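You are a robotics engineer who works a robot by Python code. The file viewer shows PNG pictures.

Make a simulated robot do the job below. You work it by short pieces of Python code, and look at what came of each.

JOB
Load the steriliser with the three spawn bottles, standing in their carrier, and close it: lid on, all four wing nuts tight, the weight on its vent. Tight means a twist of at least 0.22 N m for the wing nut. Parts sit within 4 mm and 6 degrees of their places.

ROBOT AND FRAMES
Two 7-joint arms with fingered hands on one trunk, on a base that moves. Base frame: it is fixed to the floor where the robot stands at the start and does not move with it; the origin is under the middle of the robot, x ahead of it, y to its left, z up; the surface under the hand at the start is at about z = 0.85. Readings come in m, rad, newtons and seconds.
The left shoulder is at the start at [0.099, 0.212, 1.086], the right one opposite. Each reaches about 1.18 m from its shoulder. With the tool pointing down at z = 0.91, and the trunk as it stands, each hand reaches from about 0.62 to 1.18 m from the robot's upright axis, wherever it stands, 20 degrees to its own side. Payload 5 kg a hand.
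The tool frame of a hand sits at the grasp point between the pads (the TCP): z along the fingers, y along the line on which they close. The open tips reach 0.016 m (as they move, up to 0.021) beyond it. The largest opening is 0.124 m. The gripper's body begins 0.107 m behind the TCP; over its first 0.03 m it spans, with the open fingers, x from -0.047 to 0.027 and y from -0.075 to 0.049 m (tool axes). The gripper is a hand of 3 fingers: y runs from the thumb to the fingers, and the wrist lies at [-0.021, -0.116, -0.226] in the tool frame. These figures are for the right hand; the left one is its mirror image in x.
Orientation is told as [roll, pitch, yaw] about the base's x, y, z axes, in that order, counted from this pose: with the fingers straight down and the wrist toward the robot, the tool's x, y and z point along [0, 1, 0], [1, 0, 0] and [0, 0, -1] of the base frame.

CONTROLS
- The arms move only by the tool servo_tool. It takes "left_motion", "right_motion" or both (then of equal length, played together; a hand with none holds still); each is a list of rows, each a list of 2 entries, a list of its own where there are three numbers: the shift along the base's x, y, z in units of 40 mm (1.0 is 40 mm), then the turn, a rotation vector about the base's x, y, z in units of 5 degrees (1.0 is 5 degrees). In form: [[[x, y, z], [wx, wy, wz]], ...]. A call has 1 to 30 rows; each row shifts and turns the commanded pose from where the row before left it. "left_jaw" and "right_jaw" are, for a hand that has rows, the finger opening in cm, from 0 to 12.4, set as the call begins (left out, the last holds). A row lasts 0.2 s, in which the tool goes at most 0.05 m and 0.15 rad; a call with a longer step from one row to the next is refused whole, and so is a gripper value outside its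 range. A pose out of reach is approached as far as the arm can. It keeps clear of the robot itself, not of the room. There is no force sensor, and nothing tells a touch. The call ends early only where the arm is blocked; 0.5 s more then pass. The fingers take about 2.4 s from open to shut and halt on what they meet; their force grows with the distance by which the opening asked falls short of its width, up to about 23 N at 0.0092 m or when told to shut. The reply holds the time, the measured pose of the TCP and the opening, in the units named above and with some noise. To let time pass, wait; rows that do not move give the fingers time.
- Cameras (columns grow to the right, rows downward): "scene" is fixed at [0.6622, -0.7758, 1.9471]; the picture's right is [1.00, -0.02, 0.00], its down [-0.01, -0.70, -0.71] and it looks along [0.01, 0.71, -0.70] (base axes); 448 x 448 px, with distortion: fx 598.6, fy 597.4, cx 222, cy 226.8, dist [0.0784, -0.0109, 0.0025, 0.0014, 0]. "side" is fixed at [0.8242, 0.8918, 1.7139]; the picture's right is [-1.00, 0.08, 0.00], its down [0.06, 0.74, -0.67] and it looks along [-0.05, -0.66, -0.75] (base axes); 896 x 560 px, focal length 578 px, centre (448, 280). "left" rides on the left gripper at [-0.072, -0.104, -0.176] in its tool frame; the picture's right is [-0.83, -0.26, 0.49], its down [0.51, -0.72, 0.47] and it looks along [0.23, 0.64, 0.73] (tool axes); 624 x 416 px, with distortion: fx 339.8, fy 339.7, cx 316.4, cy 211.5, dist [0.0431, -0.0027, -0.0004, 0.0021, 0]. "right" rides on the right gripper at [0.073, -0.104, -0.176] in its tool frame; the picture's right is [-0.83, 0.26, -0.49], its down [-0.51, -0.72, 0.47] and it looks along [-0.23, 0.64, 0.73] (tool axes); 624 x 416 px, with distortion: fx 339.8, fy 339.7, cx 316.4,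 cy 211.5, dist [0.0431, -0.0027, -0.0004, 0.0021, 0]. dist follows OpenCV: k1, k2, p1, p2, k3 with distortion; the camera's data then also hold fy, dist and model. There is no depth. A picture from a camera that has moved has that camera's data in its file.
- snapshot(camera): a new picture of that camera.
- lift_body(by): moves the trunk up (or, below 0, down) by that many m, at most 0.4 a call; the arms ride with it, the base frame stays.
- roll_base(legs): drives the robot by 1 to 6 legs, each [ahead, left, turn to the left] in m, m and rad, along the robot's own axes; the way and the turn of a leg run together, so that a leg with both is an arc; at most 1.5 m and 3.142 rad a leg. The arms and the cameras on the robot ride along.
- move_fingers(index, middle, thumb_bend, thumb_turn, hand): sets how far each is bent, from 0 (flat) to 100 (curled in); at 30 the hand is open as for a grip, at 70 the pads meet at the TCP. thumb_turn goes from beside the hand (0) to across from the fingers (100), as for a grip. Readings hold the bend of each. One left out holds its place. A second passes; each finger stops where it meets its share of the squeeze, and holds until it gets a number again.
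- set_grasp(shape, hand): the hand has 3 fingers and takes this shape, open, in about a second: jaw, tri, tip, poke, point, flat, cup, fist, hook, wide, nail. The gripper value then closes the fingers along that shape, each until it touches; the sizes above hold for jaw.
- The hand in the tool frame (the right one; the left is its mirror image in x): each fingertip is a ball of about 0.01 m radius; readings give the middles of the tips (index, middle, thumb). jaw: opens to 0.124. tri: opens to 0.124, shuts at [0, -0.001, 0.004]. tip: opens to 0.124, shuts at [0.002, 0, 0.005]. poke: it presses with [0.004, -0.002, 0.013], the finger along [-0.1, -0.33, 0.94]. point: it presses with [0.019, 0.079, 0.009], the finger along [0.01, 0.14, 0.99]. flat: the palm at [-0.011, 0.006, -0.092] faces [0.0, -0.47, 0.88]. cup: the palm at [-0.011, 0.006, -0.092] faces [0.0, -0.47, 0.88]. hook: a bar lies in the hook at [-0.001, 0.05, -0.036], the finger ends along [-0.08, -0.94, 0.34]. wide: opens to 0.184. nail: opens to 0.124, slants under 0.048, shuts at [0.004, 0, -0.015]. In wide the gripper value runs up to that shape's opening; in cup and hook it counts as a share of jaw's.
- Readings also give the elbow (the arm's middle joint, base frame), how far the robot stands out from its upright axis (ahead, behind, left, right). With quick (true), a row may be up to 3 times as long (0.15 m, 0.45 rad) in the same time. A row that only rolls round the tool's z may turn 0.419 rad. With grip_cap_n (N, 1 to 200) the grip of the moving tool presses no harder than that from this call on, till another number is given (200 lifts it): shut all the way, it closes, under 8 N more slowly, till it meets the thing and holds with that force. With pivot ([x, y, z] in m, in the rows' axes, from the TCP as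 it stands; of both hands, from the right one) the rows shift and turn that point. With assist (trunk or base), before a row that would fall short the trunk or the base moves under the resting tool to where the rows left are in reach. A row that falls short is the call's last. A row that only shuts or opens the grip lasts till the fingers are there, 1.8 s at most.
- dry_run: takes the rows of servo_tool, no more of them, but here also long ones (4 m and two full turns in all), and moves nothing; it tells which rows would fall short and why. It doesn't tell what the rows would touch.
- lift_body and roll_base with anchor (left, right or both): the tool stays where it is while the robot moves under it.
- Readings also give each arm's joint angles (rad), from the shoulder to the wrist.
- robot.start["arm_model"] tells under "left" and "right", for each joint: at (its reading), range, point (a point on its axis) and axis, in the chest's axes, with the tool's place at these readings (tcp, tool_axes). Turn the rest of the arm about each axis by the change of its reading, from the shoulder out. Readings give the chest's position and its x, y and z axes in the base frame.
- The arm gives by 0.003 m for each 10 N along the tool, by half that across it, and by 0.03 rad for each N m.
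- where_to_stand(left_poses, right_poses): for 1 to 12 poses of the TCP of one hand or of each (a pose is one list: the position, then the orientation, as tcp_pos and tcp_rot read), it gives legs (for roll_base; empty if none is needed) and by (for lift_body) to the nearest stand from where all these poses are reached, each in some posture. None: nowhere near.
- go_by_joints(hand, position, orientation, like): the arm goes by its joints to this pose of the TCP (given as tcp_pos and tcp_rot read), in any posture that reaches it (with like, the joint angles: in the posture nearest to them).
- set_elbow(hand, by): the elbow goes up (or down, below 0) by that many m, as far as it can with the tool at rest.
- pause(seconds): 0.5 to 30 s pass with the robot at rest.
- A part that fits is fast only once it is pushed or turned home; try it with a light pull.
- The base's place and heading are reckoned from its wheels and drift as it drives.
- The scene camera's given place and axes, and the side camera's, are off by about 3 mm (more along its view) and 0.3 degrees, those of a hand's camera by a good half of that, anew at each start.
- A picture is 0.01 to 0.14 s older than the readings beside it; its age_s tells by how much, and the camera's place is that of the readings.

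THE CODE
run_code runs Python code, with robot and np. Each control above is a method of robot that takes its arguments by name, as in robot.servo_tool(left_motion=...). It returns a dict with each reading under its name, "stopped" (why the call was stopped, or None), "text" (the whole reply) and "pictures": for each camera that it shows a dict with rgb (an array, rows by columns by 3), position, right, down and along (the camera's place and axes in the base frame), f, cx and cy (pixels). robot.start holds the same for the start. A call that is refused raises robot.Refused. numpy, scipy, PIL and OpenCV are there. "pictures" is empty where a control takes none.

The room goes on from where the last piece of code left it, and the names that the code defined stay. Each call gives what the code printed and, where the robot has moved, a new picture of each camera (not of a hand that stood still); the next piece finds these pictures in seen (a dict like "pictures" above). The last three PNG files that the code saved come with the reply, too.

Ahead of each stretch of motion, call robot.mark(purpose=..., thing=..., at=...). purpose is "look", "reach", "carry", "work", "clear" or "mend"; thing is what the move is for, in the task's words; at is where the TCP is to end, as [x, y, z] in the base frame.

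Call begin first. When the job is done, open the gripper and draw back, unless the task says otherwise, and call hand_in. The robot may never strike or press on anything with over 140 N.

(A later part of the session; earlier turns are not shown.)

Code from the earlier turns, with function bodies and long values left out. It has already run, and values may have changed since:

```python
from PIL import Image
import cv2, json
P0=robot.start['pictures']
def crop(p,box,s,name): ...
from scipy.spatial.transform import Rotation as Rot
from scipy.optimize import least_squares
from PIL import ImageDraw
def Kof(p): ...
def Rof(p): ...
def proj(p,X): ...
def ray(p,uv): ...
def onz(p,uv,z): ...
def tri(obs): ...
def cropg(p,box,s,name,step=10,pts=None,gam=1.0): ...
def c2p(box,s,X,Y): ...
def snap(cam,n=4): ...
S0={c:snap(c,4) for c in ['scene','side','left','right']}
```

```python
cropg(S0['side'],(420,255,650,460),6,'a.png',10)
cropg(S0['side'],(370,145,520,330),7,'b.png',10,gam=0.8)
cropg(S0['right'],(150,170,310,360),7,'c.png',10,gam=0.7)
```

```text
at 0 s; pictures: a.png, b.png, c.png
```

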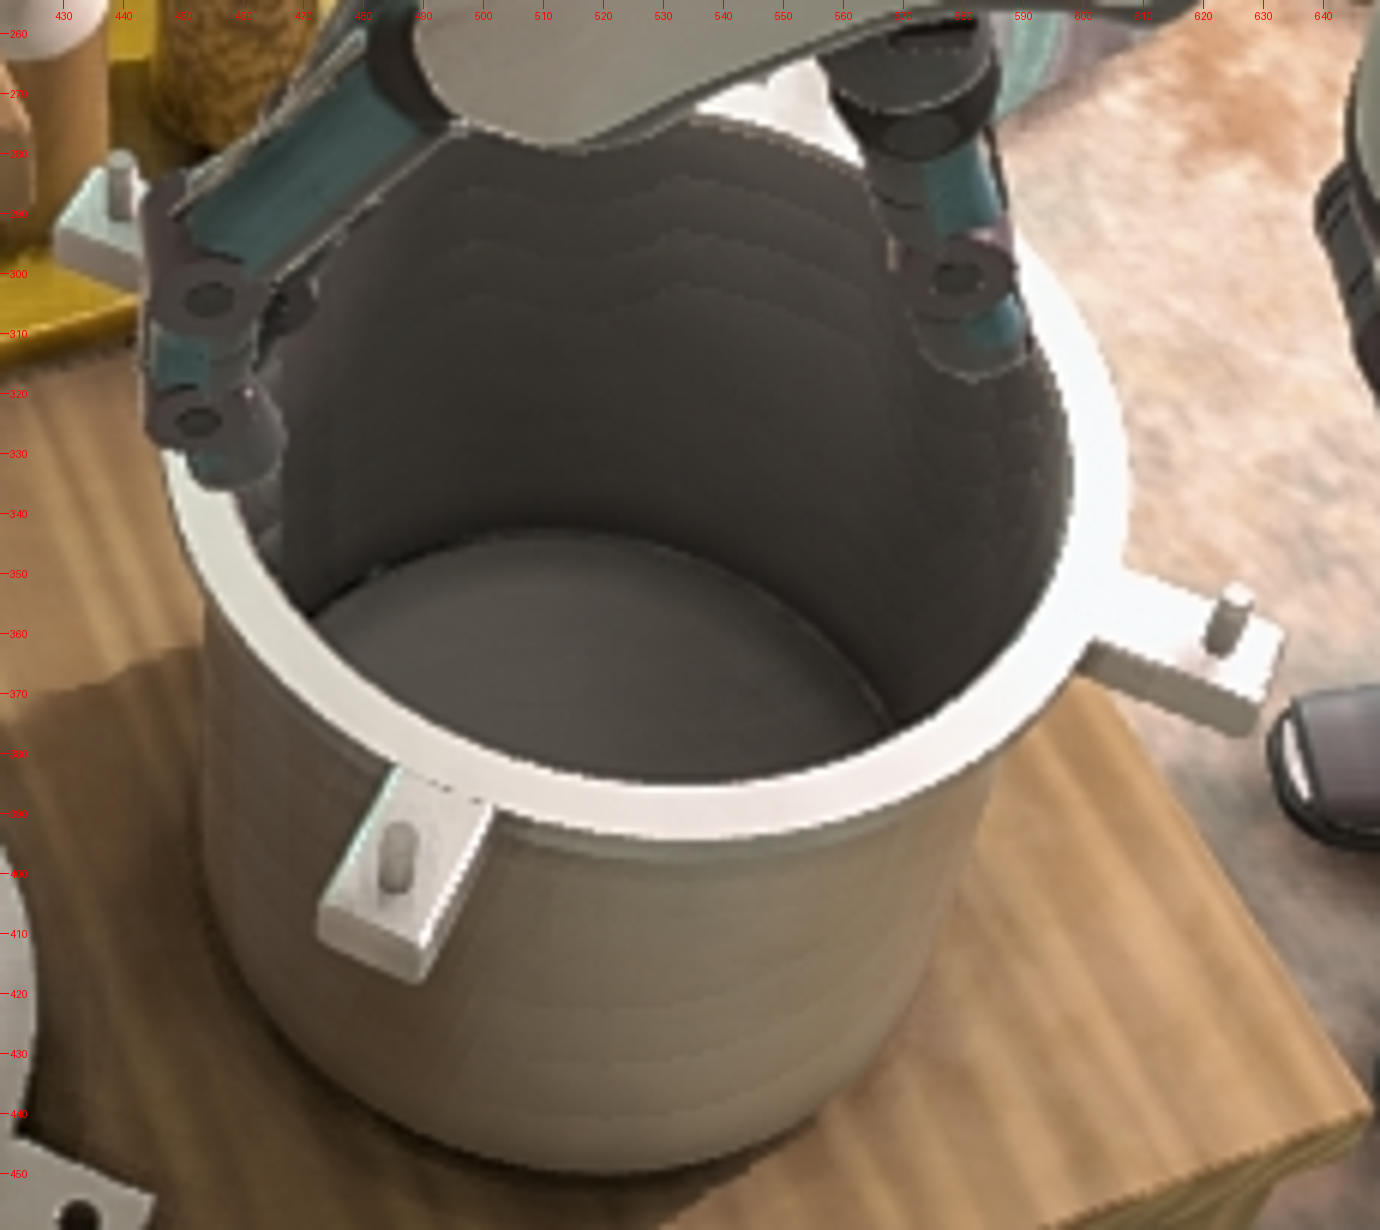

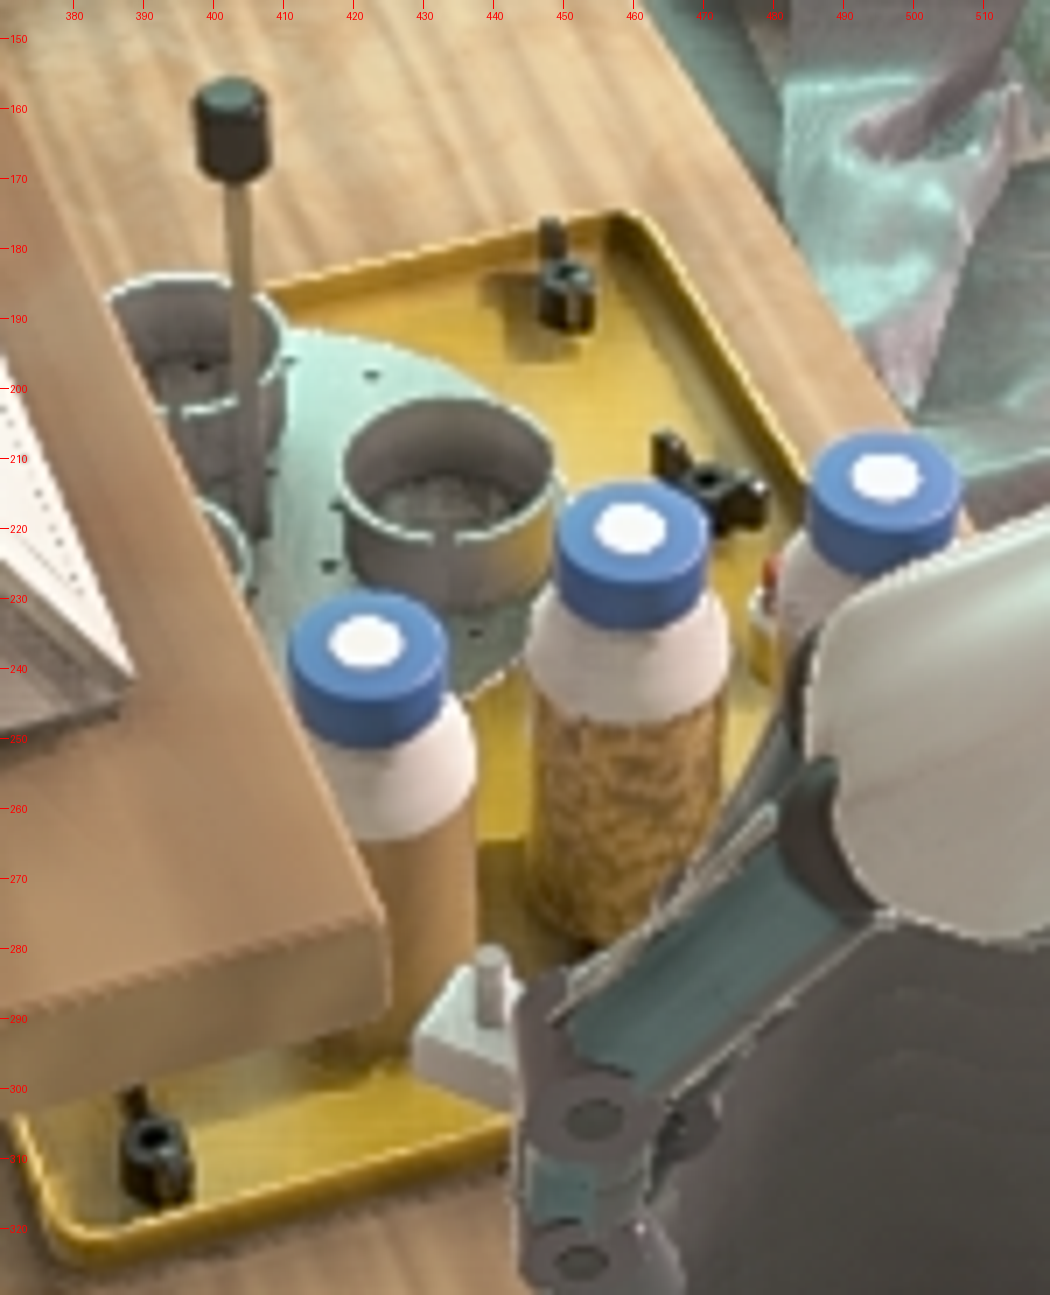

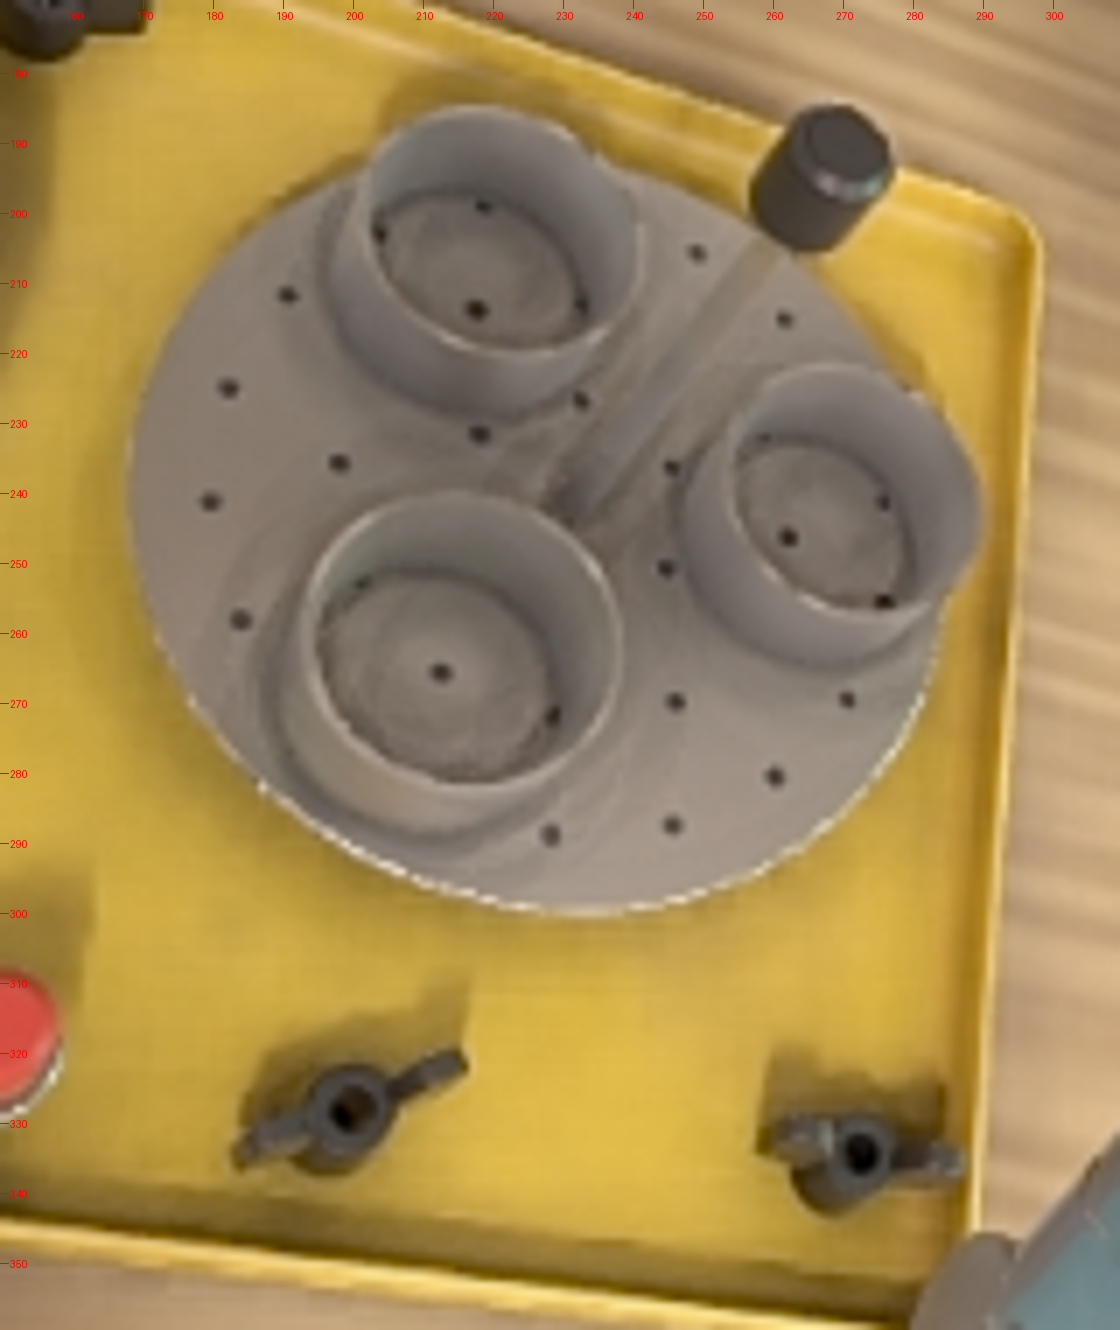

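```python
sa=lambda X,Y:('scene',c2p((195,225),7,X,Y))
sb=lambda X,Y:('scene',c2p((160,105),6,X,Y))
dA=lambda X,Y:('side',c2p((420,255),6,X,Y))
dB=lambda X,Y:('side',c2p((370,145),7,X,Y))
dC=lambda X,Y:('side',c2p((260,330),6,X,Y))
rC=lambda X,Y:('right',c2p((150,170),7,X,Y))
r4=lambda X,Y:('right',c2p((0,100),4,X,Y))
l4=lambda X,Y:('left',c2p((300,80),4,X,Y))
OBS={
'b1':[sa(167,239),dB(885,476),r4(350,681)],
'b2':[sa(388,199),dB(630,528),r4(474,444)],
'b3':[sa(609,108),dB(366,641),r4(502,209)],
'knob':[sa(777,435),dB(230,95),rC(841,148)],
'wt':[sa(204,616),r4(596,867)],
'nA':[sa(273,842),dB(708,482),rC(349,1105)],
'nB':[sa(410,1147),dB(566,271),rC(862,1153)],
'nC':[sa(750,222),dB(154,1137),l4(1052,343)],
'nD':[sa(837,371),r4(627,273),l4(1220,195)],
'h1':[sb(810,733),dC(815,157),r4(118,62+0)],
'h2':[sb(1240,637),dC(125,359),l4(417,281)],
'h3':[sb(1047,359),dC(257,1037),l4(108,568)],
'vent':[sb(799,508),dC(798,413),l4(483,603)],
'stA_top':[sb(647,364),dB(489,957),l4(839,364)],
'stA_base':[sb(645,403),dB(490,1020),l4(850,411)],
'stB_top':[sb(505,72),dA(400,833),l4(188,912)],
'stB_base':[sb(503,112),dA(395,882),l4(220,935)],
'ch1':[sa(553,751),rC(441,672)],
'ch2':[sa(814,909),rC(788,537)],
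'ch3':[sa(817,657),rC(477,310)],
'ch4':[sa(628,973),rC(775,776),dB(372,375)],
'ch5':[sa(721,998),rC(847,699)],
'ch6':[sa(649,566),rC(229,388)],
'ch7':[sa(647,639),rC(339,463),dB(329,566)],
'ch8':[sa(988,760),rC(697,253)],
'ch9':[sa(989,835),rC(784,319)],
'ch10':[sa(493,856),rC(551,835)],
'tabc':[sb(1066,271),('left',(291.3,238.0))],
}
for k,o in OBS.items():
    X,r=tri([(S0[c],uv) for c,uv in o]); print(k,X,r)
```

```text
b1 [0.6745 0.0876 0.9935] [ 2.1 -0.4 -1.5 -0.9 -0.9  1.3]
b2 [0.7429 0.1026 0.9936] [ 2.  -0.3 -0.8 -1.1 -1.   1.1]
b3 [0.8136 0.1402 0.9936] [ 1.6 -0.2 -0.5 -1.  -1.   0.9]
knob [ 0.8405 -0.0285  1.039 ] [ 0.9 -1.  -0.   0.  -0.   0.9]
wt [0.6841 0.0174 0.8981] [ 1.9 -0.8 -0.1  1.1]
nA [ 0.7036 -0.0474  0.8718] [ 1.9 -1.  -1.  -0.2 -0.4  1.7]
nB [ 0.7386 -0.1507  0.8728] [ 1.7 -1.1 -0.5  0.2  0.   1.7]
nC [0.8757 0.2033 0.8712] [ 1.1 -0.5  0.5  0.6  0.5 -0. ]
nD [0.8972 0.133  0.8717] [ 1.4  0.1 -1.4  0.8  0.2 -0.8]
h1 [0.8724 0.3069 0.8665] [ 2.1  0.4 -0.5 -0.9 -1.3  0.9]
h2 [1.0632 0.3636 0.868 ] [ 1.3 -0.2  1.   0.3 -0.1 -0.3]
h3 [1.0097 0.5569 0.8675] [ 1.6  0.1  1.1  0.2 -0.2 -0.4]
vent [0.8743 0.4142 0.9012] [ 1.5 -0.   0.8 -0.  -0.   0.1]
stA_top [0.7914 0.3168 1.0644] [ 1.6 -0.7  0.6  0.5  0.4  0. ]
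stA_base [0.7912 0.3162 1.0437] [ 1.3 -0.2  0.7  0.1  0.1  0. ]
stB_top [0.7446 0.5118 1.064 ] [ 1.4  0.4  0.7 -0.1 -0.1  0. ]
stB_base [0.7444 0.5122 1.0438] [ 1.5  0.2  0.9  0.1  0.  -0.1]
ch1 [ 0.7891 -0.0216  0.88  ] [ 1.4 -0.9 -0.1  1.1]
ch2 [ 0.8611 -0.0781  0.8785] [ 1.  -0.8 -0.1  1. ]
ch3 [0.873  0.0118 0.8807] [ 0.9 -0.8 -0.1  0.9]
ch4 [ 0.8043 -0.0985  0.878 ] [ 1.1 -0.9 -0.2  1.3 -0.5 -0.1]
ch5 [ 0.8307 -0.1072  0.8776] [ 1.2 -0.8 -0.1  1.1]
ch6 [0.8245 0.0476 0.8814] [ 1.  -0.8 -0.1  0.9]
ch7 [0.8176 0.0156 0.8933] [ 0.  -2.9  3.2  0.6  1.7  3.2]
ch8 [ 0.92   -0.0266  0.8796] [ 0.8 -0.7 -0.   0.9]
ch9 [ 0.916  -0.0535  0.8793] [ 0.7 -0.7 -0.1  0.8]
ch10 [ 0.7683 -0.0585  0.8789] [ 1.5 -0.8 -0.1  1.2]
tabc [1.0297 0.6442 0.8535] [ 0.1 -0.2  0.1  0.1]
at 0 s; pictures: none, as the robot has not moved
```

```python
OBS['ch7']=OBS['ch7'][:2]
def corr(p,c):
    q=dict(p); R=Rof(p)
    R2=Rot.from_rotvec(c[3:]).as_matrix()@R
    q['position']=np.array(p['position'])+R.T@c[:3]
    q['right'],q['down'],q['along']=R2
    return q
cams=['scene','side','left','right']
SIG={'scene':[.003,.003,.005]+[.005]*3,'side':[.003,.003,.005]+[.005]*3,'left':[.0017,.0017,.0025]+[.003]*3,'right':[.0017,.0017,.0025]+[.003]*3}
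names=list(OBS)
X0=np.array([tri([(S0[c],uv) for c,uv in OBS[k]])[0] for k in names])
def res(v):
    C={c:corr(S0[c],v[6*i:6*i+6]) for i,c in enumerate(cams)}
    X=v[24:].reshape(-1,3); r=[]
    for i,c in enumerate(cams): r.append(v[6*i:6*i+6]/SIG[c])
    for j,k in enumerate(names):
        for c,uv in OBS[k]: r.append((proj(C[c],X[j])[0]-uv)/0.35)
    d=dict(zip(names,X))
    for g in (['b1','b2','b3'],['nA','nB','nC','nD'],['h1','h2','h3'],['stA_top','stB_top'],['stA_base','stB_base'],['ch%d'%i for i in range(1,11)]):
        z=np.array([d[k][2] for k in g]); r.append((z-z.mean())/0.0003)
    return np.concatenate(r)
sol=least_squares(res,np.r_[np.zeros(24),X0.ravel()],x_scale=0.003)
CC={c:sol.x[6*i:6*i+6] for i,c in enumerate(cams)}
print(CC, sol.cost)
PT=dict(zip(names,sol.x[24:].reshape(-1,3)))
C0={c:corr(S0[c],CC[c]) for c in cams}
for k in names: print(k,PT[k],np.round(np.concatenate([proj(C0[c],PT[k])[0]-uv for c,uv in OBS[k]]),1))
```

```text
{'scene': array([ 0.0008, -0.0018,  0.0003,  0.0023, -0.0033, -0.0023]), 'side': array([-0.0009,  0.0011,  0.0004,  0.0015,  0.0012,  0.0032]), 'left': array([ 0.0002, -0.0007,  0.0018,  0.0004,  0.0009, -0.0006]), 'right': array([-0.0001,  0.0012, -0.0025,  0.0007,  0.0007,  0.0019])} 11.42562047271771
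b1 [0.6745 0.0888 0.989 ] [-0.2  0.  -0.1 -0.1 -0.  -0. ]
b2 [0.744 0.104 0.989] [ 0.2  0.  -0.  -0.1 -0.1  0.1]
b3 [0.8156 0.142  0.9891] [-0.  -0.1 -0.2 -0.  -0.   0.1]
knob [ 0.8435 -0.0287  1.0346] [ 0.  -0.2  0.1  0.2  0.2  0.1]
wt [0.6842 0.018  0.892 ] [-0.2  0.1  0.  -0.1]
nA [ 0.7042 -0.0477  0.8677] [ 0.1 -0.3 -0.  -0.2  0.1  0.1]
nB [ 0.74   -0.1519  0.8679] [ 0.3  0.1  0.2  0.2 -0.   0.1]
nC [0.8789 0.2031 0.8677] [ 0.  -0.3 -0.   0.1  0.1 -0.1]
nD [0.8994 0.1332 0.8679] [-0.1  0.2  0.1  0.1 -0.2  0. ]
h1 [0.8736 0.3094 0.8629] [ 0.1 -0.2 -0.1 -0.2 -0.1  0. ]
h2 [1.0673 0.3639 0.8631] [0.1 0.1 0.  0.1 0.  0.1]
h3 [1.013  0.558  0.8631] [ 0.1  0.   0.   0.1  0.1 -0. ]
vent [0.8773 0.4148 0.8975] [ 0.1  0.  -0.1 -0.1 -0.   0.2]
stA_top [0.7943 0.3166 1.0614] [ 0.3 -0.4  0.   0.2  0.2  0. ]
stA_base [0.7939 0.3161 1.0408] [ 0.   0.1  0.2 -0.2 -0.1 -0. ]
stB_top [0.7469 0.5125 1.0614] [-0.2  0.2 -0.1 -0.  -0.1  0. ]
stB_base [0.7468 0.513  1.041 ] [-0.1  0.1  0.1  0.2  0.1 -0.1]
ch1 [ 0.7912 -0.0214  0.8733] [ 0.   0.1 -0.1 -0. ]
ch2 [ 0.8638 -0.0785  0.8732] [-0. -0.  0. -0.]
ch3 [0.8767 0.0127 0.8733] [-0.   0.1 -0.  -0. ]
ch4 [ 0.8064 -0.0993  0.8732] [-0.  -0.1  0.  -0.  -0.  -0.1]
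ch5 [ 0.8327 -0.108   0.8732] [-0.1 -0.1  0.1 -0. ]
ch6 [0.8277 0.0491 0.8733] [-0.1  0.1 -0.  -0.1]
ch7 [0.8242 0.0206 0.8733] [-0.1  0.1  0.  -0.1]
ch8 [ 0.9239 -0.0264  0.8732] [-0. -0.  0. -0.]
ch9 [ 0.9198 -0.0536  0.8733] [-0.   0.1 -0.  -0.1]
ch10 [ 0.7698 -0.0588  0.8733] [-0.   0.1 -0.  -0.1]
tabc [1.0381 0.6484 0.8452] [-0.1  0.1 -0.1 -0.1]
at 0 s; pictures: none, as the robot has not moved
```

```python
def circ(c,r,n=72):
    t=np.linspace(0,2*np.pi,n,endpoint=False); return np.c_[c[0]+r*np.cos(t),c[1]+r*np.sin(t),np.full(n,c[2])]
def fitc(obs,z=None,x0=None,CAM=None):
    CAM=CAM or C0
    def f(v):
        zz=v[3] if z is None else z
        return [np.hypot(*(onz(CAM[c],uv,zz)[:2]-v[:2]))-v[2] for c,uv in obs]
    r=least_squares(f,x0 if z is None else x0[:3]); return r.x,np.round(r.fun*1000,1)
# pot inner rim (top)
o=[dA(1072,480),dA(1030,625),dA(900,728),dA(690,785),dA(500,755),dA(330,650),dA(250,540),dA(750,120),dA(840,158),
   l4(880,552),l4(1100,583),l4(1290,657),l4(600,613),l4(430,760),l4(360,990),l4(400,1220),sb(87,290),sb(588,295),sb(340,138),sb(370,447)]
print('pot inner',fitc(o,x0=[.67,.39,.1,1.04]))
o=[dA(1129,480),dA(690,839),dA(900,797),dA(1000,738),dA(300,700),dA(200,580),dA(165,470),dA(1070,300),l4(1100,526),l4(1290,592),l4(600,553),l4(450,648),l4(310,1050),l4(370,1280)]
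print('pot outer',fitc(o,x0=[.67,.39,.1,1.04]))
o=[l4(870,822),l4(1100,880),l4(1280,1020),l4(680,885),l4(562,1080),l4(620,1290),dA(560,527),dA(750,585),dA(870,690),dA(360,583)]
print('pot floor',fitc(o,x0=[.67,.39,.1,.86]))
o=[rC(460,492),rC(618,640),rC(305,622),rC(470,790),rC(360,748),rC(575,745),rC(570,535),rC(350,527),sa(437,695),sa(652,692),sa(540,608),sa(545,778),dB(343,470),dB(556,470),dB(450,398),dB(445,541)]
print('cup1',fitc(o,x0=[.79,-.02,.03,.9]))
o=[rC(840,365),rC(980,515),rC(730,465),rC(868,613),rC(775,572),rC(930,410),rC(955,580),sa(724,860),sa(947,865),sa(830,772),sa(835,955),dB(200,275),dB(281,342),dB(180,411)]
print('cup2',fitc(o,x0=[.86,-.08,.03,.9]))
o=[rC(480,107),rC(640,240),rC(362,200),rC(520,351),rC(410,300),rC(600,160),rC(610,320),sa(830,507),sa(944,595),sa(835,672),dB(247,555)]
print('cup3',fitc(o,x0=[.88,.02,.03,.9]))
o=[rC(127,490),rC(590,912),rC(260,788),rC(400,878),rC(880,762),rC(200,270),sa(417,790),sa(760,1048),sa(1047,795),sa(690,526),sa(550,985)]
print('plate',fitc(o,z=.8733,x0=[.84,-.03,.09,.87]))
o=[dC(119,620),dC(590,191),dC(995,550),dC(520,987),dC(800,893),dC(350,262),l4(480,322),l4(152,600),l4(650,410),l4(230,757),sb(678,520),sb(1198,550),sb(980,717)]
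print('lid',fitc(o,z=.8631,x0=[.94,.43,.11,.87]))
for k,uv in {'stC_top':dA(1238,594),'stC_base':dA(1222,645)}.items():
    print(k,onz(C0['side'],uv[1],1.0614 if 'top' in k else 1.041))
print('h4',onz(C0['side'],dC(1038,770)[1],.8631))
cropg(S0['right'],(30,130,180,345),6,'a.png',10,gam=0.8)
cropg(S0['left'],(540,100,624,190),12,'b.png',10,gam=0.6)
cropg(S0['left'],(310,135,440,245),10,'c.png',10,gam=0.7)
```

```text
pot inner (array([0.6731, 0.3916, 0.1029, 1.043 ]), array([ 0.4,  1.2, -1. ,  0.2,  0.5, -0.5, -1.1,  0.7, -0.6, -0.4,  0.2,  1.3, -0.2,  0.4,  0.4,  1.9, -1.7, -0.1, -1.2, -0.1]))
pot outer (array([0.6736, 0.3922, 0.1163, 1.0437]), array([ 0.5,  0.2,  0.2,  0.2,  0. ,  0.2, -0.8,  0.2, -0.6, -0.4,  0.7,  1.6, -1.3, -0.8]))
pot floor (array([0.6726, 0.391 , 0.0981, 0.8571]), array([ 0.8,  0.4, -0.1, -1.6,  1.6, -0.7,  0.9, -0.7,  0.2, -0.8]))
cup1 (array([ 0.7869, -0.0202,  0.0323,  0.9029]), array([ 0.6,  0.6, -0.5,  0.7, -0.1,  0.1,  1.4,  0.4,  0.3,  0.2, -1. , -1. , -1.5,  0.6, -0.8,  0.2]))
cup2 (array([ 0.8661, -0.0829,  0.032 ,  0.904 ]), array([ 0.2,  0.3, -0.5, -0. ,  0.2, -0.9,  0.2,  0.1,  0.6, -0.4, -0.8,  0.6, -0.1,  0.7]))
cup3 (array([0.8805, 0.0165, 0.032 , 0.9041]), array([ 0.4, -0.3,  0.3, -0.1, -1. , -0.2, -0.4, -0.6,  0.4,  0.2,  1.3]))
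plate (array([ 0.8436, -0.0287,  0.096 ]), array([-0.1,  0.3,  0.8,  0.8, -1. ,  1.4, -0.7,  0.2,  0.7, -2.2, -0.2]))
lid (array([0.9436, 0.4339, 0.1164]), array([ 0.1,  0.6,  0.4,  0.1, -0.1, -0. , -0.3,  0.1, -1.3, -0.1, -0.4, -0. ,  0.9]))
stC_top [0.5508 0.4654 1.0614]
stC_base [0.5498 0.4657 1.041 ]
h4 [0.819  0.5036 0.8631]
at 0 s; pictures: a.png, b.png, c.png
```

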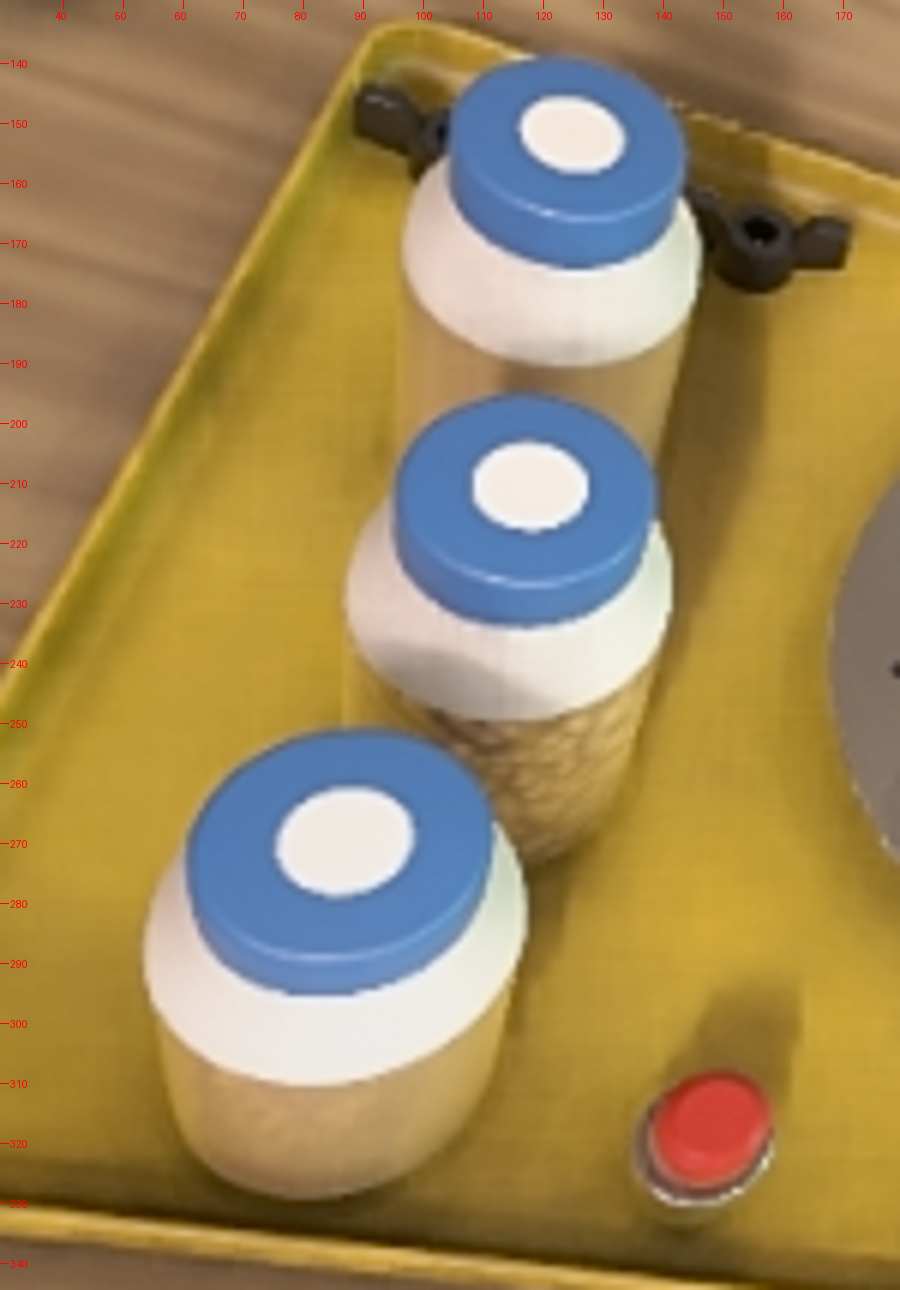

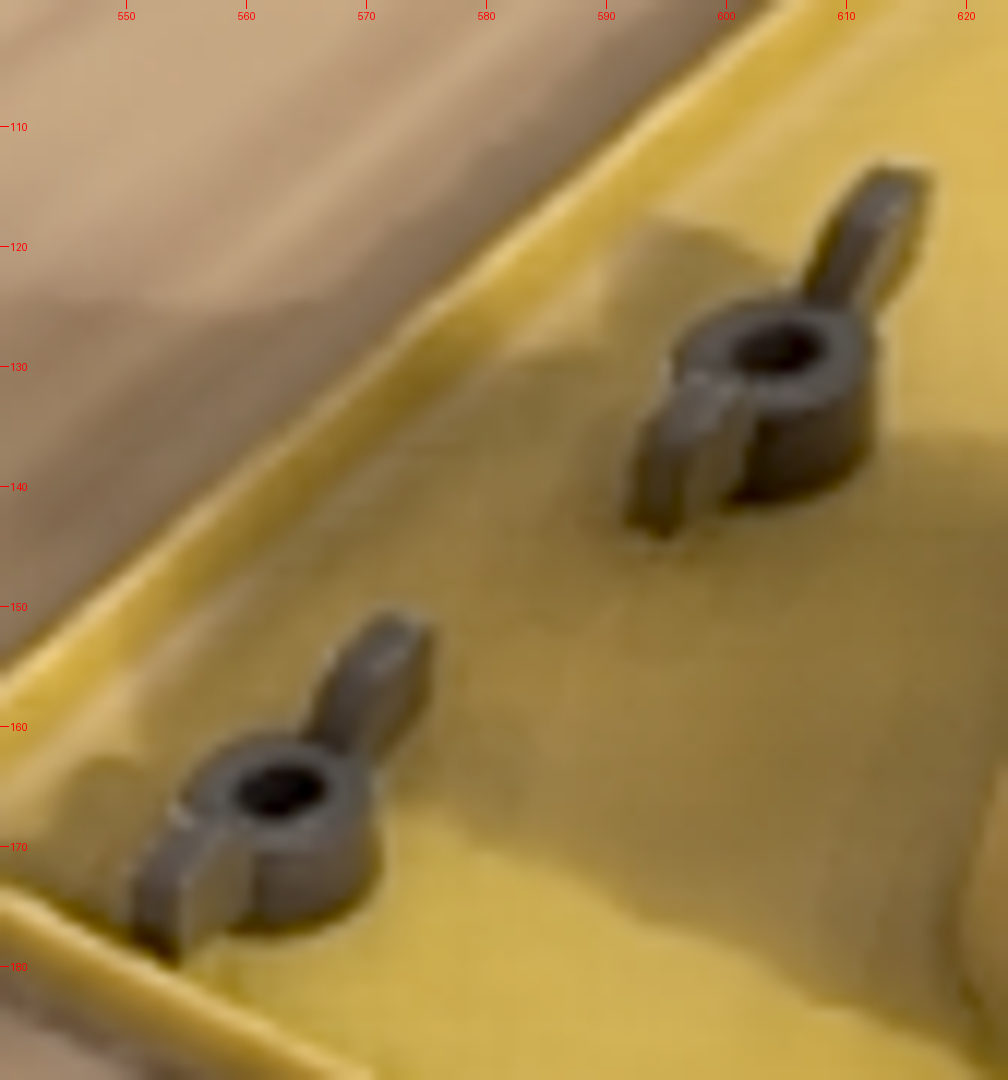

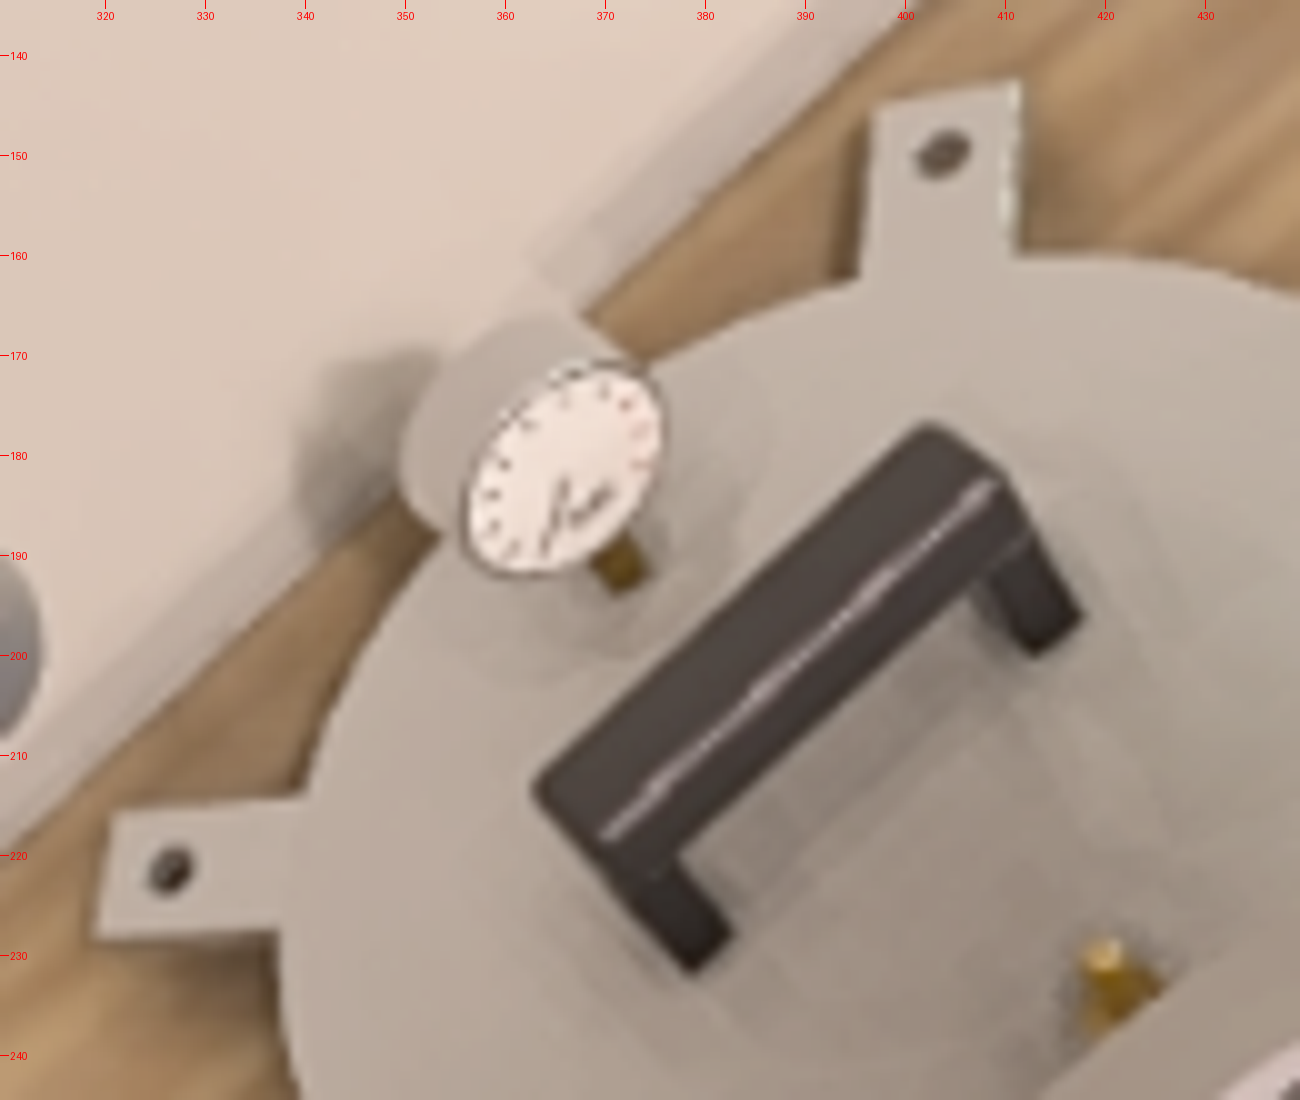

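```python
l10=lambda X,Y:('left',c2p((310,135),10,X,Y))
l12=lambda X,Y:('left',c2p((540,100),12,X,Y))
r6=lambda X,Y:('right',c2p((30,130),6,X,Y))
def T(*o,CAM=None):
    CAM=CAM or C0
    X,r=tri([(CAM[c],uv) for c,uv in o]); return X,r
print('handle corners')
print(T(l10(928,421),dC(458,315),sb(1006,484)))
print(T(l10(997,478),dC(535,292),sb(970,493)))
print(T(l10(531,790),dC(538,600),sb(930,370)))
print(T(l10(600,842),dC(612,580),sb(893,378)))
print('gauge face',T(l10(565,468),sb(1075,420)))
print('gauge base',T(l10(622,572),sb(1083,490)))
print('vent base', onz(C0['side'],dC(803,465)[1],.8631))
# bottles
z=.989
print('cap r',[np.hypot(*(onz(C0['right'],uv[1],z-.001)[:2]-PT['b1'][:2])) for uv in [r6(188,860),r6(492,830),r6(360,730),r6(320,960)]])
def zat(p,uv,c,r,near=True):
    o,v=ray(p,uv); d=o[:2]-c[:2]; a=v[:2]@v[:2]; b=2*d@v[:2]; cc=d@d-r*r
    D=b*b-4*a*cc; t=(-b+(-1 if near else 1)*np.sqrt(max(D,0)))/(2*a); return (o+t*v)[2]
def radius(p,uv,c):
    o,v=ray(p,uv); d=c[:2]-o[:2]; u=v[:2]/np.linalg.norm(v[:2]); t=d@u/np.linalg.norm(v[:2]); return u[0]*d[1]-u[1]*d[0], (o+t*v)[2]
print('body r',radius(C0['scene'],sa(83,430)[1],PT['b1']),radius(C0['scene'],sa(253,430)[1],PT['b1']),radius(C0['side'],dB(529,760)[1],PT['b2']),radius(C0['side'],dB(724,760)[1],PT['b2']))
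print('cap r',radius(C0['side'],dB(556,560)[1],PT['b2']),radius(C0['side'],dB(707,560)[1],PT['b2']))
print('cap bottom',zat(C0['side'],dB(630,629)[1],PT['b2'],.022),zat(C0['scene'],sa(167,322)[1],PT['b1'],.022))
print('shoulder',zat(C0['side'],dB(625,723)[1],PT['b2'],.029),zat(C0['scene'],sa(167,403)[1],PT['b1'],.029))
print('bottom',zat(C0['scene'],sa(167,578)[1],PT['b1'],.027),zat(C0['right'],r6(305,1197)[1],PT['b1'],.027))
print('knob r',radius(C0['side'],dB(195,135)[1],PT['knob']),radius(C0['side'],dB(271,135)[1],PT['knob']),'bottom',zat(C0['side'],dB(234,183)[1],PT['knob'],.011),zat(C0['scene'],sa(772,511)[1],PT['knob'],.011))
print('rod r',radius(C0['side'],dB(224,230)[1],PT['knob']),radius(C0['side'],dB(251,230)[1],PT['knob']))
print('wt r',radius(C0['scene'],sa(171,640)[1],PT['wt']),radius(C0['scene'],sa(238,640)[1],PT['wt']),radius(C0['scene'],sa(162,680)[1],PT['wt']),radius(C0['scene'],sa(246,680)[1],PT['wt']))
print('wt z',zat(C0['scene'],sa(204,673)[1],PT['wt'],.0115),zat(C0['scene'],sa(204,690)[1],PT['wt'],.014),zat(C0['scene'],sa(204,725)[1],PT['wt'],.014))
print('nut hub r',radius(C0['left'],l12(875,380)[1],PT['nD']),radius(C0['left'],l12(672,370)[1],PT['nD']),'bottom',zat(C0['left'],l12(800,495)[1],PT['nD'],.0105))
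print('nutD wing tips',T(l12(900,175),r6(846,228),sa(868,400)),T(l12(665,440),sa(810,323)))
print('nutC wing tips',T(l12(398,622),sa(778,248)),T(l12(160,880),sa(729,170),r6(362,92)))
print('nutA wing tips',T(rC(455,1057),sa(322,868),dB(668,440)),T(rC(245,1148),sa(231,793),dB(760,490)))
print('nutB wing tips',T(rC(950,1160),sa(436,1185),dB(551,222)),T(rC(790,1132),sa(395,1075),dB(575,297)))
# shelf: line seen in both cameras
def line_hit(p1,uv1,p2,uva,uvb):
    o,v=ray(p1,uv1); o2,a=ray(p2,uva); _,b=ray(p2,uvb); n=np.cross(a,b); t=(o2-o)@n/(v@n); return o+t*v
for uv in [(424.3,275.5),(370,155),(310,30)]:
    print('shelf top edge',line_hit(C0['side'],uv,C0['scene'],(293.5,0),(447,170)))
print('shelf low',line_hit(C0['side'],(424.5,287.5),C0['scene'],(289.5,0),(447,179)))
print('wall', onz(C0['scene'],(337,150),.848),onz(C0['scene'],(447,296),.848), 'table corner',onz(C0['side'],(648,439),.848),'front edge',onz(C0['side'],(462,146),.848))
print('tray corners',[onz(C0['scene'],sa(*u)[1],.865) for u in [(5,335),(795,155),(1283,990),(335,1270)]])
```

```text
handle corners
(array([0.9632, 0.3954, 0.9253]), array([-0.4, -0.1,  0.5, -0.1,  0.6,  0.4]))
(array([0.9446, 0.3908, 0.9265]), array([ 0.2,  0. , -0.3,  0. , -0.4, -0.2]))
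(array([0.9402, 0.4782, 0.9236]), array([ 0.2, -0.1,  0. ,  0.1,  0.1, -0.2]))
(array([0.9231, 0.4728, 0.9233]), array([-0. ,  0.9, -0.6, -0.5,  0.1, -0.1]))
gauge face (array([1.0017, 0.4498, 0.9167]), array([ 0.1,  0.1,  0.1, -0.1]))
gauge base (array([1.0119, 0.4535, 0.8718]), array([ 0.,  0.,  0., -0.]))
vent base [0.8782 0.4111 0.8631]
cap r [np.float64(0.019907694467423513), np.float64(0.020164038124673614), np.float64(0.01990068146224092), np.float64(0.019350776616666693)]
body r (np.float64(-0.027094114816552016), np.float64(0.8983555412418707)) (np.float64(0.02772142161179452), np.float64(0.8978748553989488)) (np.float64(-0.026773010414212664), np.float64(0.9013166663055507)) (np.float64(0.02773835035747034), np.float64(0.9030056894720628))
cap r (np.float64(-0.019403933477061416), np.float64(0.9771318088277301)) (np.float64(0.02070076814309922), np.float64(0.9782785966034077))
cap bottom 0.972998677839689 0.9756112022850547
shoulder 0.9450143409952135 0.9454618869688145
bottom 0.8545800502303238 0.8547473112699174
knob r (np.float64(-0.010556305986979698), np.float64(1.0224452750975193)) (np.float64(0.010480933440812249), np.float64(1.0209711079742307)) bottom 1.0135343807924935 1.0138268655523928
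rod r (np.float64(-0.004479887802415879), np.float64(0.988817030800794)) (np.float64(0.0031577619930514954), np.float64(0.9882475491199845))
wt r (np.float64(-0.009816114413760091), np.float64(0.8801130810412856)) (np.float64(0.011164905505062352), np.float64(0.8803274451462453)) (np.float64(-0.012730821635767971), np.float64(0.8592474790166478)) (np.float64(0.013861147372558173), np.float64(0.8595150566565153))
wt z 0.8785011018263991 0.873074589744022 0.8545873849500107
nut hub r (np.float64(0.008898423557516327), np.float64(0.861532073582797)) (np.float64(-0.008873824546911352), np.float64(0.8641746710516638)) bottom 0.8524695416074048
nutD wing tips (array([0.9075, 0.1153, 0.8757]), array([-0.1, -0.3, -0.3,  0.5,  0.3, -0.2])) (array([0.8925, 0.1509, 0.8729]), array([ 0.,  0.,  0., -0.]))
nutC wing tips (array([0.8865, 0.1842, 0.8745]), array([ 0.2,  0.2,  0.4, -0.2])) (array([0.8721, 0.2216, 0.8743]), array([-0.2, -0.1, -0.4, -0.3,  0.2,  0.3]))
nutA wing tips (array([ 0.7182, -0.0614,  0.874 ]), array([-0.3,  0.7, -0. , -0.3, -1.2, -0.3])) (array([ 0.689 , -0.0337,  0.8729]), array([ 0.8, -0.6, -1.3, -0.2,  0.3,  0.8]))
nutB wing tips (array([ 0.7446, -0.1687,  0.8761]), array([-0.1, -0.2, -0.4,  0.2, -0.2, -0.1])) (array([ 0.7364, -0.1329,  0.8732]), array([-0. , -0.7,  0.2,  0.5,  1.2, -0.1]))
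shelf top edge [0.8205 0.5837 1.3717]
shelf top edge [0.8657 0.423  1.3729]
shelf top edge [0.9465 0.1486 1.3712]
shelf low [0.8208 0.5875 1.3615]
wall [1.0367 0.6437 0.848 ] [1.2012 0.0906 0.848 ] table corner [0.4714 0.4906 0.848 ] front edge [ 0.6977 -0.3222  0.848 ]
tray corners [array([0.6205, 0.1579, 0.865 ]), array([0.8988, 0.236 , 0.865 ]), array([ 0.9991, -0.1024,  0.865 ]), array([ 0.7164, -0.1875,  0.865 ])]
at 0 s; pictures: none, as the robot has not moved
```

```python
AM=robot.start['arm_model']
R0=np.array([[0,1,0],[1,0,0],[0,0,-1.]]).T
def Rt(rpy): return Rot.from_euler('xyz',rpy).as_matrix()@R0
def rpy_of(R): return Rot.from_matrix(R@R0.T).as_euler('xyz')
def chest(st): return np.array(st['chest position']),np.array(st['chest axes']).T
def rod(a,t):
    K=np.array([[0,-a[2],a[1]],[a[2],0,-a[0]],[-a[1],a[0],0]]); return np.eye(3)+np.sin(t)*K+(1-np.cos(t))*K@K
AX={h:[np.array(a)/np.linalg.norm(a) for a in AM[h]['axis']] for h in AM}
def fk(h,q,ch):
    m=AM[h]; R=ch[1].copy(); p=ch[0].copy(); pts=[];axs=[]
    for i in range(7):
        P=np.array(m['point'][i]); pts.append(p+R@P); axs.append(R@AX[h][i])
        Ri=rod(AX[h][i],q[i]-m['at'][i]); p=p+R@(P-Ri@P); R=R@Ri
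    return p+R@np.array(m['tcp']), R@np.array(m['tool_axes']).T, np.array(pts),np.array(axs)
def ik(h,pos,R,q0,ch,it=80):
    q=np.array(q0,float); rg=np.array(AM[h]['range'])
    for k in range(it):
        p,Rc,pts,axs=fk(h,q,ch)
        e=np.r_[pos-p,0.3*Rot.from_matrix(R@Rc.T).as_rotvec()]
        if np.linalg.norm(e)<2e-4: return q,True
        J=np.vstack([np.cross(axs,p-pts).T,0.3*axs.T]); free=np.ones(7,bool)
        for _ in range(3):
            Jf=J*free; dq=Jf.T@np.linalg.solve(Jf@Jf.T+1e-4*np.eye(6),e)
            bad=((q<=rg[:,0]+1e-6)&(dq<0))|((q>=rg[:,1]-1e-6)&(dq>0))
            if not (bad&free).any(): break
            free&=~bad
        dq*=min(1,0.3/max(np.abs(dq).max(),1e-9)); q=np.clip(q+dq,rg[:,0],rg[:,1])
    return q,False
st=robot.start; CH=chest(st)
for h in ['left','right']:
    p,R,pts,_=fk(h,st[h+'_joint angles'],CH); print(p,rpy_of(R)); print(pts)
STUD={'A':(0.794,0.3163),'B':(0.7468,0.5128),'C':(0.5503,0.4656),'D':(0.5975,0.269)}
def yawrange(h,pos,ch,q0,y0=0):
    q,ok=ik(h,np.array(pos),Rt([0,0,np.radians(y0)]),q0,ch,200)
    if not ok: return None
    out=[]
    for s in (-1,1):
        qq=q.copy(); y=y0
        while abs(y-y0)<300:
            q2,ok=ik(h,np.array(pos),Rt([0,0,np.radians(y+s*5)]),qq,ch)
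            if not ok: break
            qq=q2;y+=s*5
        out.append(y)
    return out
for h in ['left','right']:
    for k,s in STUD.items():
        print(h,k,[yawrange(h,[*s,z],CH,st[h+'_joint angles']) for z in (1.07,1.11)])
for h in ['left','right']:
    for k in ['b1','b2','b3','knob','nA','nB','nC','nD','wt']:
        print(h,k,yawrange(h,PT[k],CH,st[h+'_joint angles']))
```

```text
[0.7102 0.4839 1.1938] [0.0013 0.0005 0.0002]
[[0.0992 0.1276 1.0855]
 [0.0992 0.2114 1.0855]
 [0.1785 0.329  1.0633]
 [0.3815 0.5969 1.042 ]
 [0.4645 0.5868 1.1614]
 [0.5946 0.5049 1.4193]
 [0.6276 0.5049 1.3755]]
[ 0.665  -0.0635  1.1971] [-0.0007 -0.0003 -0.0011]
[[ 0.0992 -0.1283  1.0855]
 [ 0.0992 -0.212   1.0855]
 [ 0.2186 -0.2896  1.1038]
 [ 0.5096 -0.4459  1.1694]
 [ 0.5443 -0.3363  1.2591]
 [ 0.5492 -0.0845  1.4226]
 [ 0.5823 -0.0846  1.3787]]
left A [[-160, 150], [-150, 130]]
left B [[-135, 115], [-125, 100]]
left C [[-135, 55], [-125, 50]]
left D [[-195, 70], [-175, 60]]
right A [[-50, 125], [-45, 120]]
right B [None, None]
right C [[0, 145], [0, 140]]
right D [[-100, 235], [-85, 205]]
left b1 [-235, 115]
left b2 [-220, 135]
left b3 [-205, 140]
left knob [-160, 125]
left nA [-245, 120]
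left nB [-235, 125]
left nC [-190, 150]
left nD [-160, 155]
left wt [-245, 120]
right b1 [-115, 240]
right b2 [-130, 225]
right b3 [-120, 165]
right knob [-130, 165]
right nA [-120, 240]
right nB [-125, 225]
right nC [-80, 120]
right nD [-95, 125]
right wt [-120, 245]
at 0 s; pictures: none, as the robot has not moved
```

```python
d=np.radians
L=[[0.943,0.434,0.92,0,0,d(15)],[0.93,0.434,1.14,0,0,d(15)],[0.673,0.392,1.14,0,0,d(0)],[0.673,0.392,1.26,0,0,d(-20)],[0.8436,-0.0287,1.03,0,0,d(-20)],[0.8436,-0.0287,1.26,0,0,d(-20)],[0.55,0.466,1.08,0,0,d(-60)],[0.55,0.466,1.08,0,0,d(40)]]
Rr=[[0.8156,0.142,0.99,0,0,d(-20)],[0.866,-0.083,1.01,0,0,d(35)],[0.787,-0.02,1.01,0,0,d(75)],[0.8436,-0.0287,1.26,0,0,d(60)],[0.673,0.392,1.26,0,0,d(60)],[0.9,0.133,0.87,0,0,d(20)],[0.74,-0.152,0.87,0,0,d(10)]]
r=robot.where_to_stand(left_poses=L,right_poses=Rr); print(r['text'])
r=robot.dry_run(right_motion=[[[4.47,0.83,-4.2],[0,0,12]],[[0,0,5.7],[0,0,0]],[[-4.26,5,0],[0,0,0]]]); print(r)
r=robot.dry_run(left_motion=[[[-1,-2.3,1.7],[0,0,-4]]]); print(r['text'])
r=robot.dry_run(left_motion=[[[-4,-0.45,-2.9],[0,0,0]],[[0,0,0],[0,0,12]],[[0,0,0],[0,0,-12]],[[0,0,0],[0,0,-12]],[[0,0,0],[0,0,-12]]]); print(r['text'])
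```

```text
legs: [[0.075, 0.0, 0.0]]
by: 0.1
{'stopped': None, 'text': 'every row is in reach\nright fingertips at the last pose, as now bent (base frame): [[0.701, 0.237, 1.254], [0.723, 0.225, 1.253], [0.637, 0.108, 1.256]]', 'every row is in reach': '', 'right fingertips at the last pose, as now bent (base frame)': [[0.701, 0.237, 1.254], [0.723, 0.225, 1.253], [0.637, 0.108, 1.256]], 'pictures': {}}
every row is in reach
left fingertips at the last pose, as now bent (base frame): [[0.734, 0.359, 1.258], [0.742, 0.383, 1.257], [0.603, 0.416, 1.26]]
every row is in reach
left fingertips at the last pose, as now bent (base frame): [[0.507, 0.409, 1.074], [0.529, 0.396, 1.073], [0.586, 0.528, 1.076]]
at 0 s; pictures: scene, side
```

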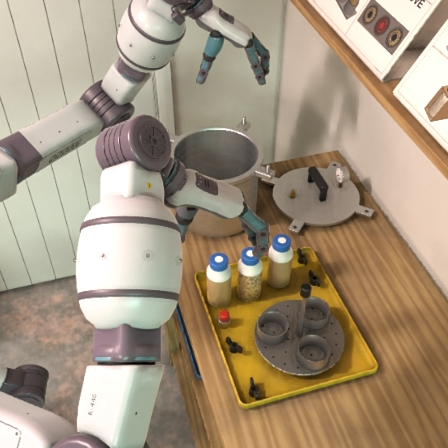

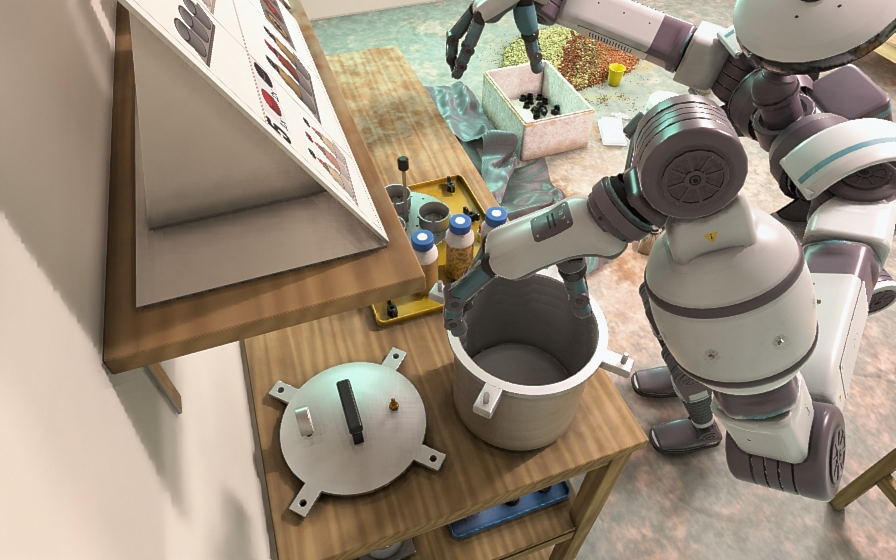

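```python
for p in L: 
    r=robot.where_to_stand(left_poses=[p]); print('L',np.round(p,3),r['text'].replace('\n',' '))
for p in Rr: 
    r=robot.where_to_stand(right_poses=[p]); print('R',np.round(p,3),r['text'].replace('\n',' '))
print(robot.start['text'])
```

```text
L [0.943 0.434 0.92  0.    0.    0.262] legs: [[0.075, 0.0, 0.0]] by: 0.0
L [0.93  0.434 1.14  0.    0.    0.262] legs: [[0.075, 0.0, 0.0]] by: 0.0
L [0.673 0.392 1.14  0.    0.    0.   ] legs: [] by: 0.0
L [ 0.673  0.392  1.26   0.     0.    -0.349] legs: [] by: 0.0
L [ 0.844 -0.029  1.03   0.     0.    -0.349] legs: [] by: 0.0
L [ 0.844 -0.029  1.26   0.     0.    -0.349] legs: [[0.075, 0.0, 0.0]] by: 0.0
L [ 0.55   0.466  1.08   0.     0.    -1.047] legs: [] by: 0.0
L [0.55  0.466 1.08  0.    0.    0.698] legs: [] by: 0.0
R [ 0.816  0.142  0.99   0.     0.    -0.349] legs: [] by: 0.0
R [ 0.866 -0.083  1.01   0.     0.     0.611] legs: [] by: 0.0
R [ 0.787 -0.02   1.01   0.     0.     1.309] legs: [] by: 0.0
R [ 0.844 -0.029  1.26   0.     0.     1.047] legs: [[0.075, 0.0, 0.0]] by: 0.1
R [0.673 0.392 1.26  0.    0.    1.047] legs: [[0.075, 0.075, 0.0]] by: 0.0
R [0.9   0.133 0.87  0.    0.    0.349] legs: [] by: -0.1
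R [ 0.74  -0.152  0.87   0.     0.     0.175] legs: [] by: 0.0
clock: 0.0
left_tcp_pos: [0.7104, 0.484, 1.1947]
left_tcp_rot: [0.001, 0.001, -0.002]
left_gripper_width: 0.1238
left_shape: jaw
left_bend: [30.0, 30.0, 30.0, 97.0]
left_fingertips: [[-0.0082, 0.0708, 0.0042], [0.0157, 0.0716, 0.0051], [-0.0001, -0.0717, 0.0025]]
left_joint angles: [1.929, 0.96, -0.316, 1.688, 1.101, -2.011, 0.305]
left_elbow: [0.3778, 0.5958, 1.0419]
right_tcp_pos: [0.6646, -0.0621, 1.1971]
right_tcp_rot: [-0.001, 0.0, 0.001]
right_gripper_width: 0.1238
right_shape: jaw
right_bend: [30.0, 30.0, 30.0, 97.0]
right_fingertips: [[0.0086, 0.0705, 0.0042], [-0.0152, 0.0725, 0.0043], [0.0, -0.0713, 0.0024]]
right_joint angles: [2.354, 0.571, -0.956, 1.95, 1.279, -2.011, 1.185]
right_elbow: [0.51, -0.4453, 1.171]
trunk travel left (down, up): [-0.275, 0.288]
robot x, y, heading: [-0.0027, 0.003, 0.001]
stands out: [0.806, 0.297, 0.688, 0.536]
chest position: [0.0831, -0.0003, 1.0973]
chest axes: [[0.8074, 0.0, -0.59], [0.0, 1.0, 0.0], [0.59, 0.0, 0.8074]]
at 0 s; pictures: scene, side
```

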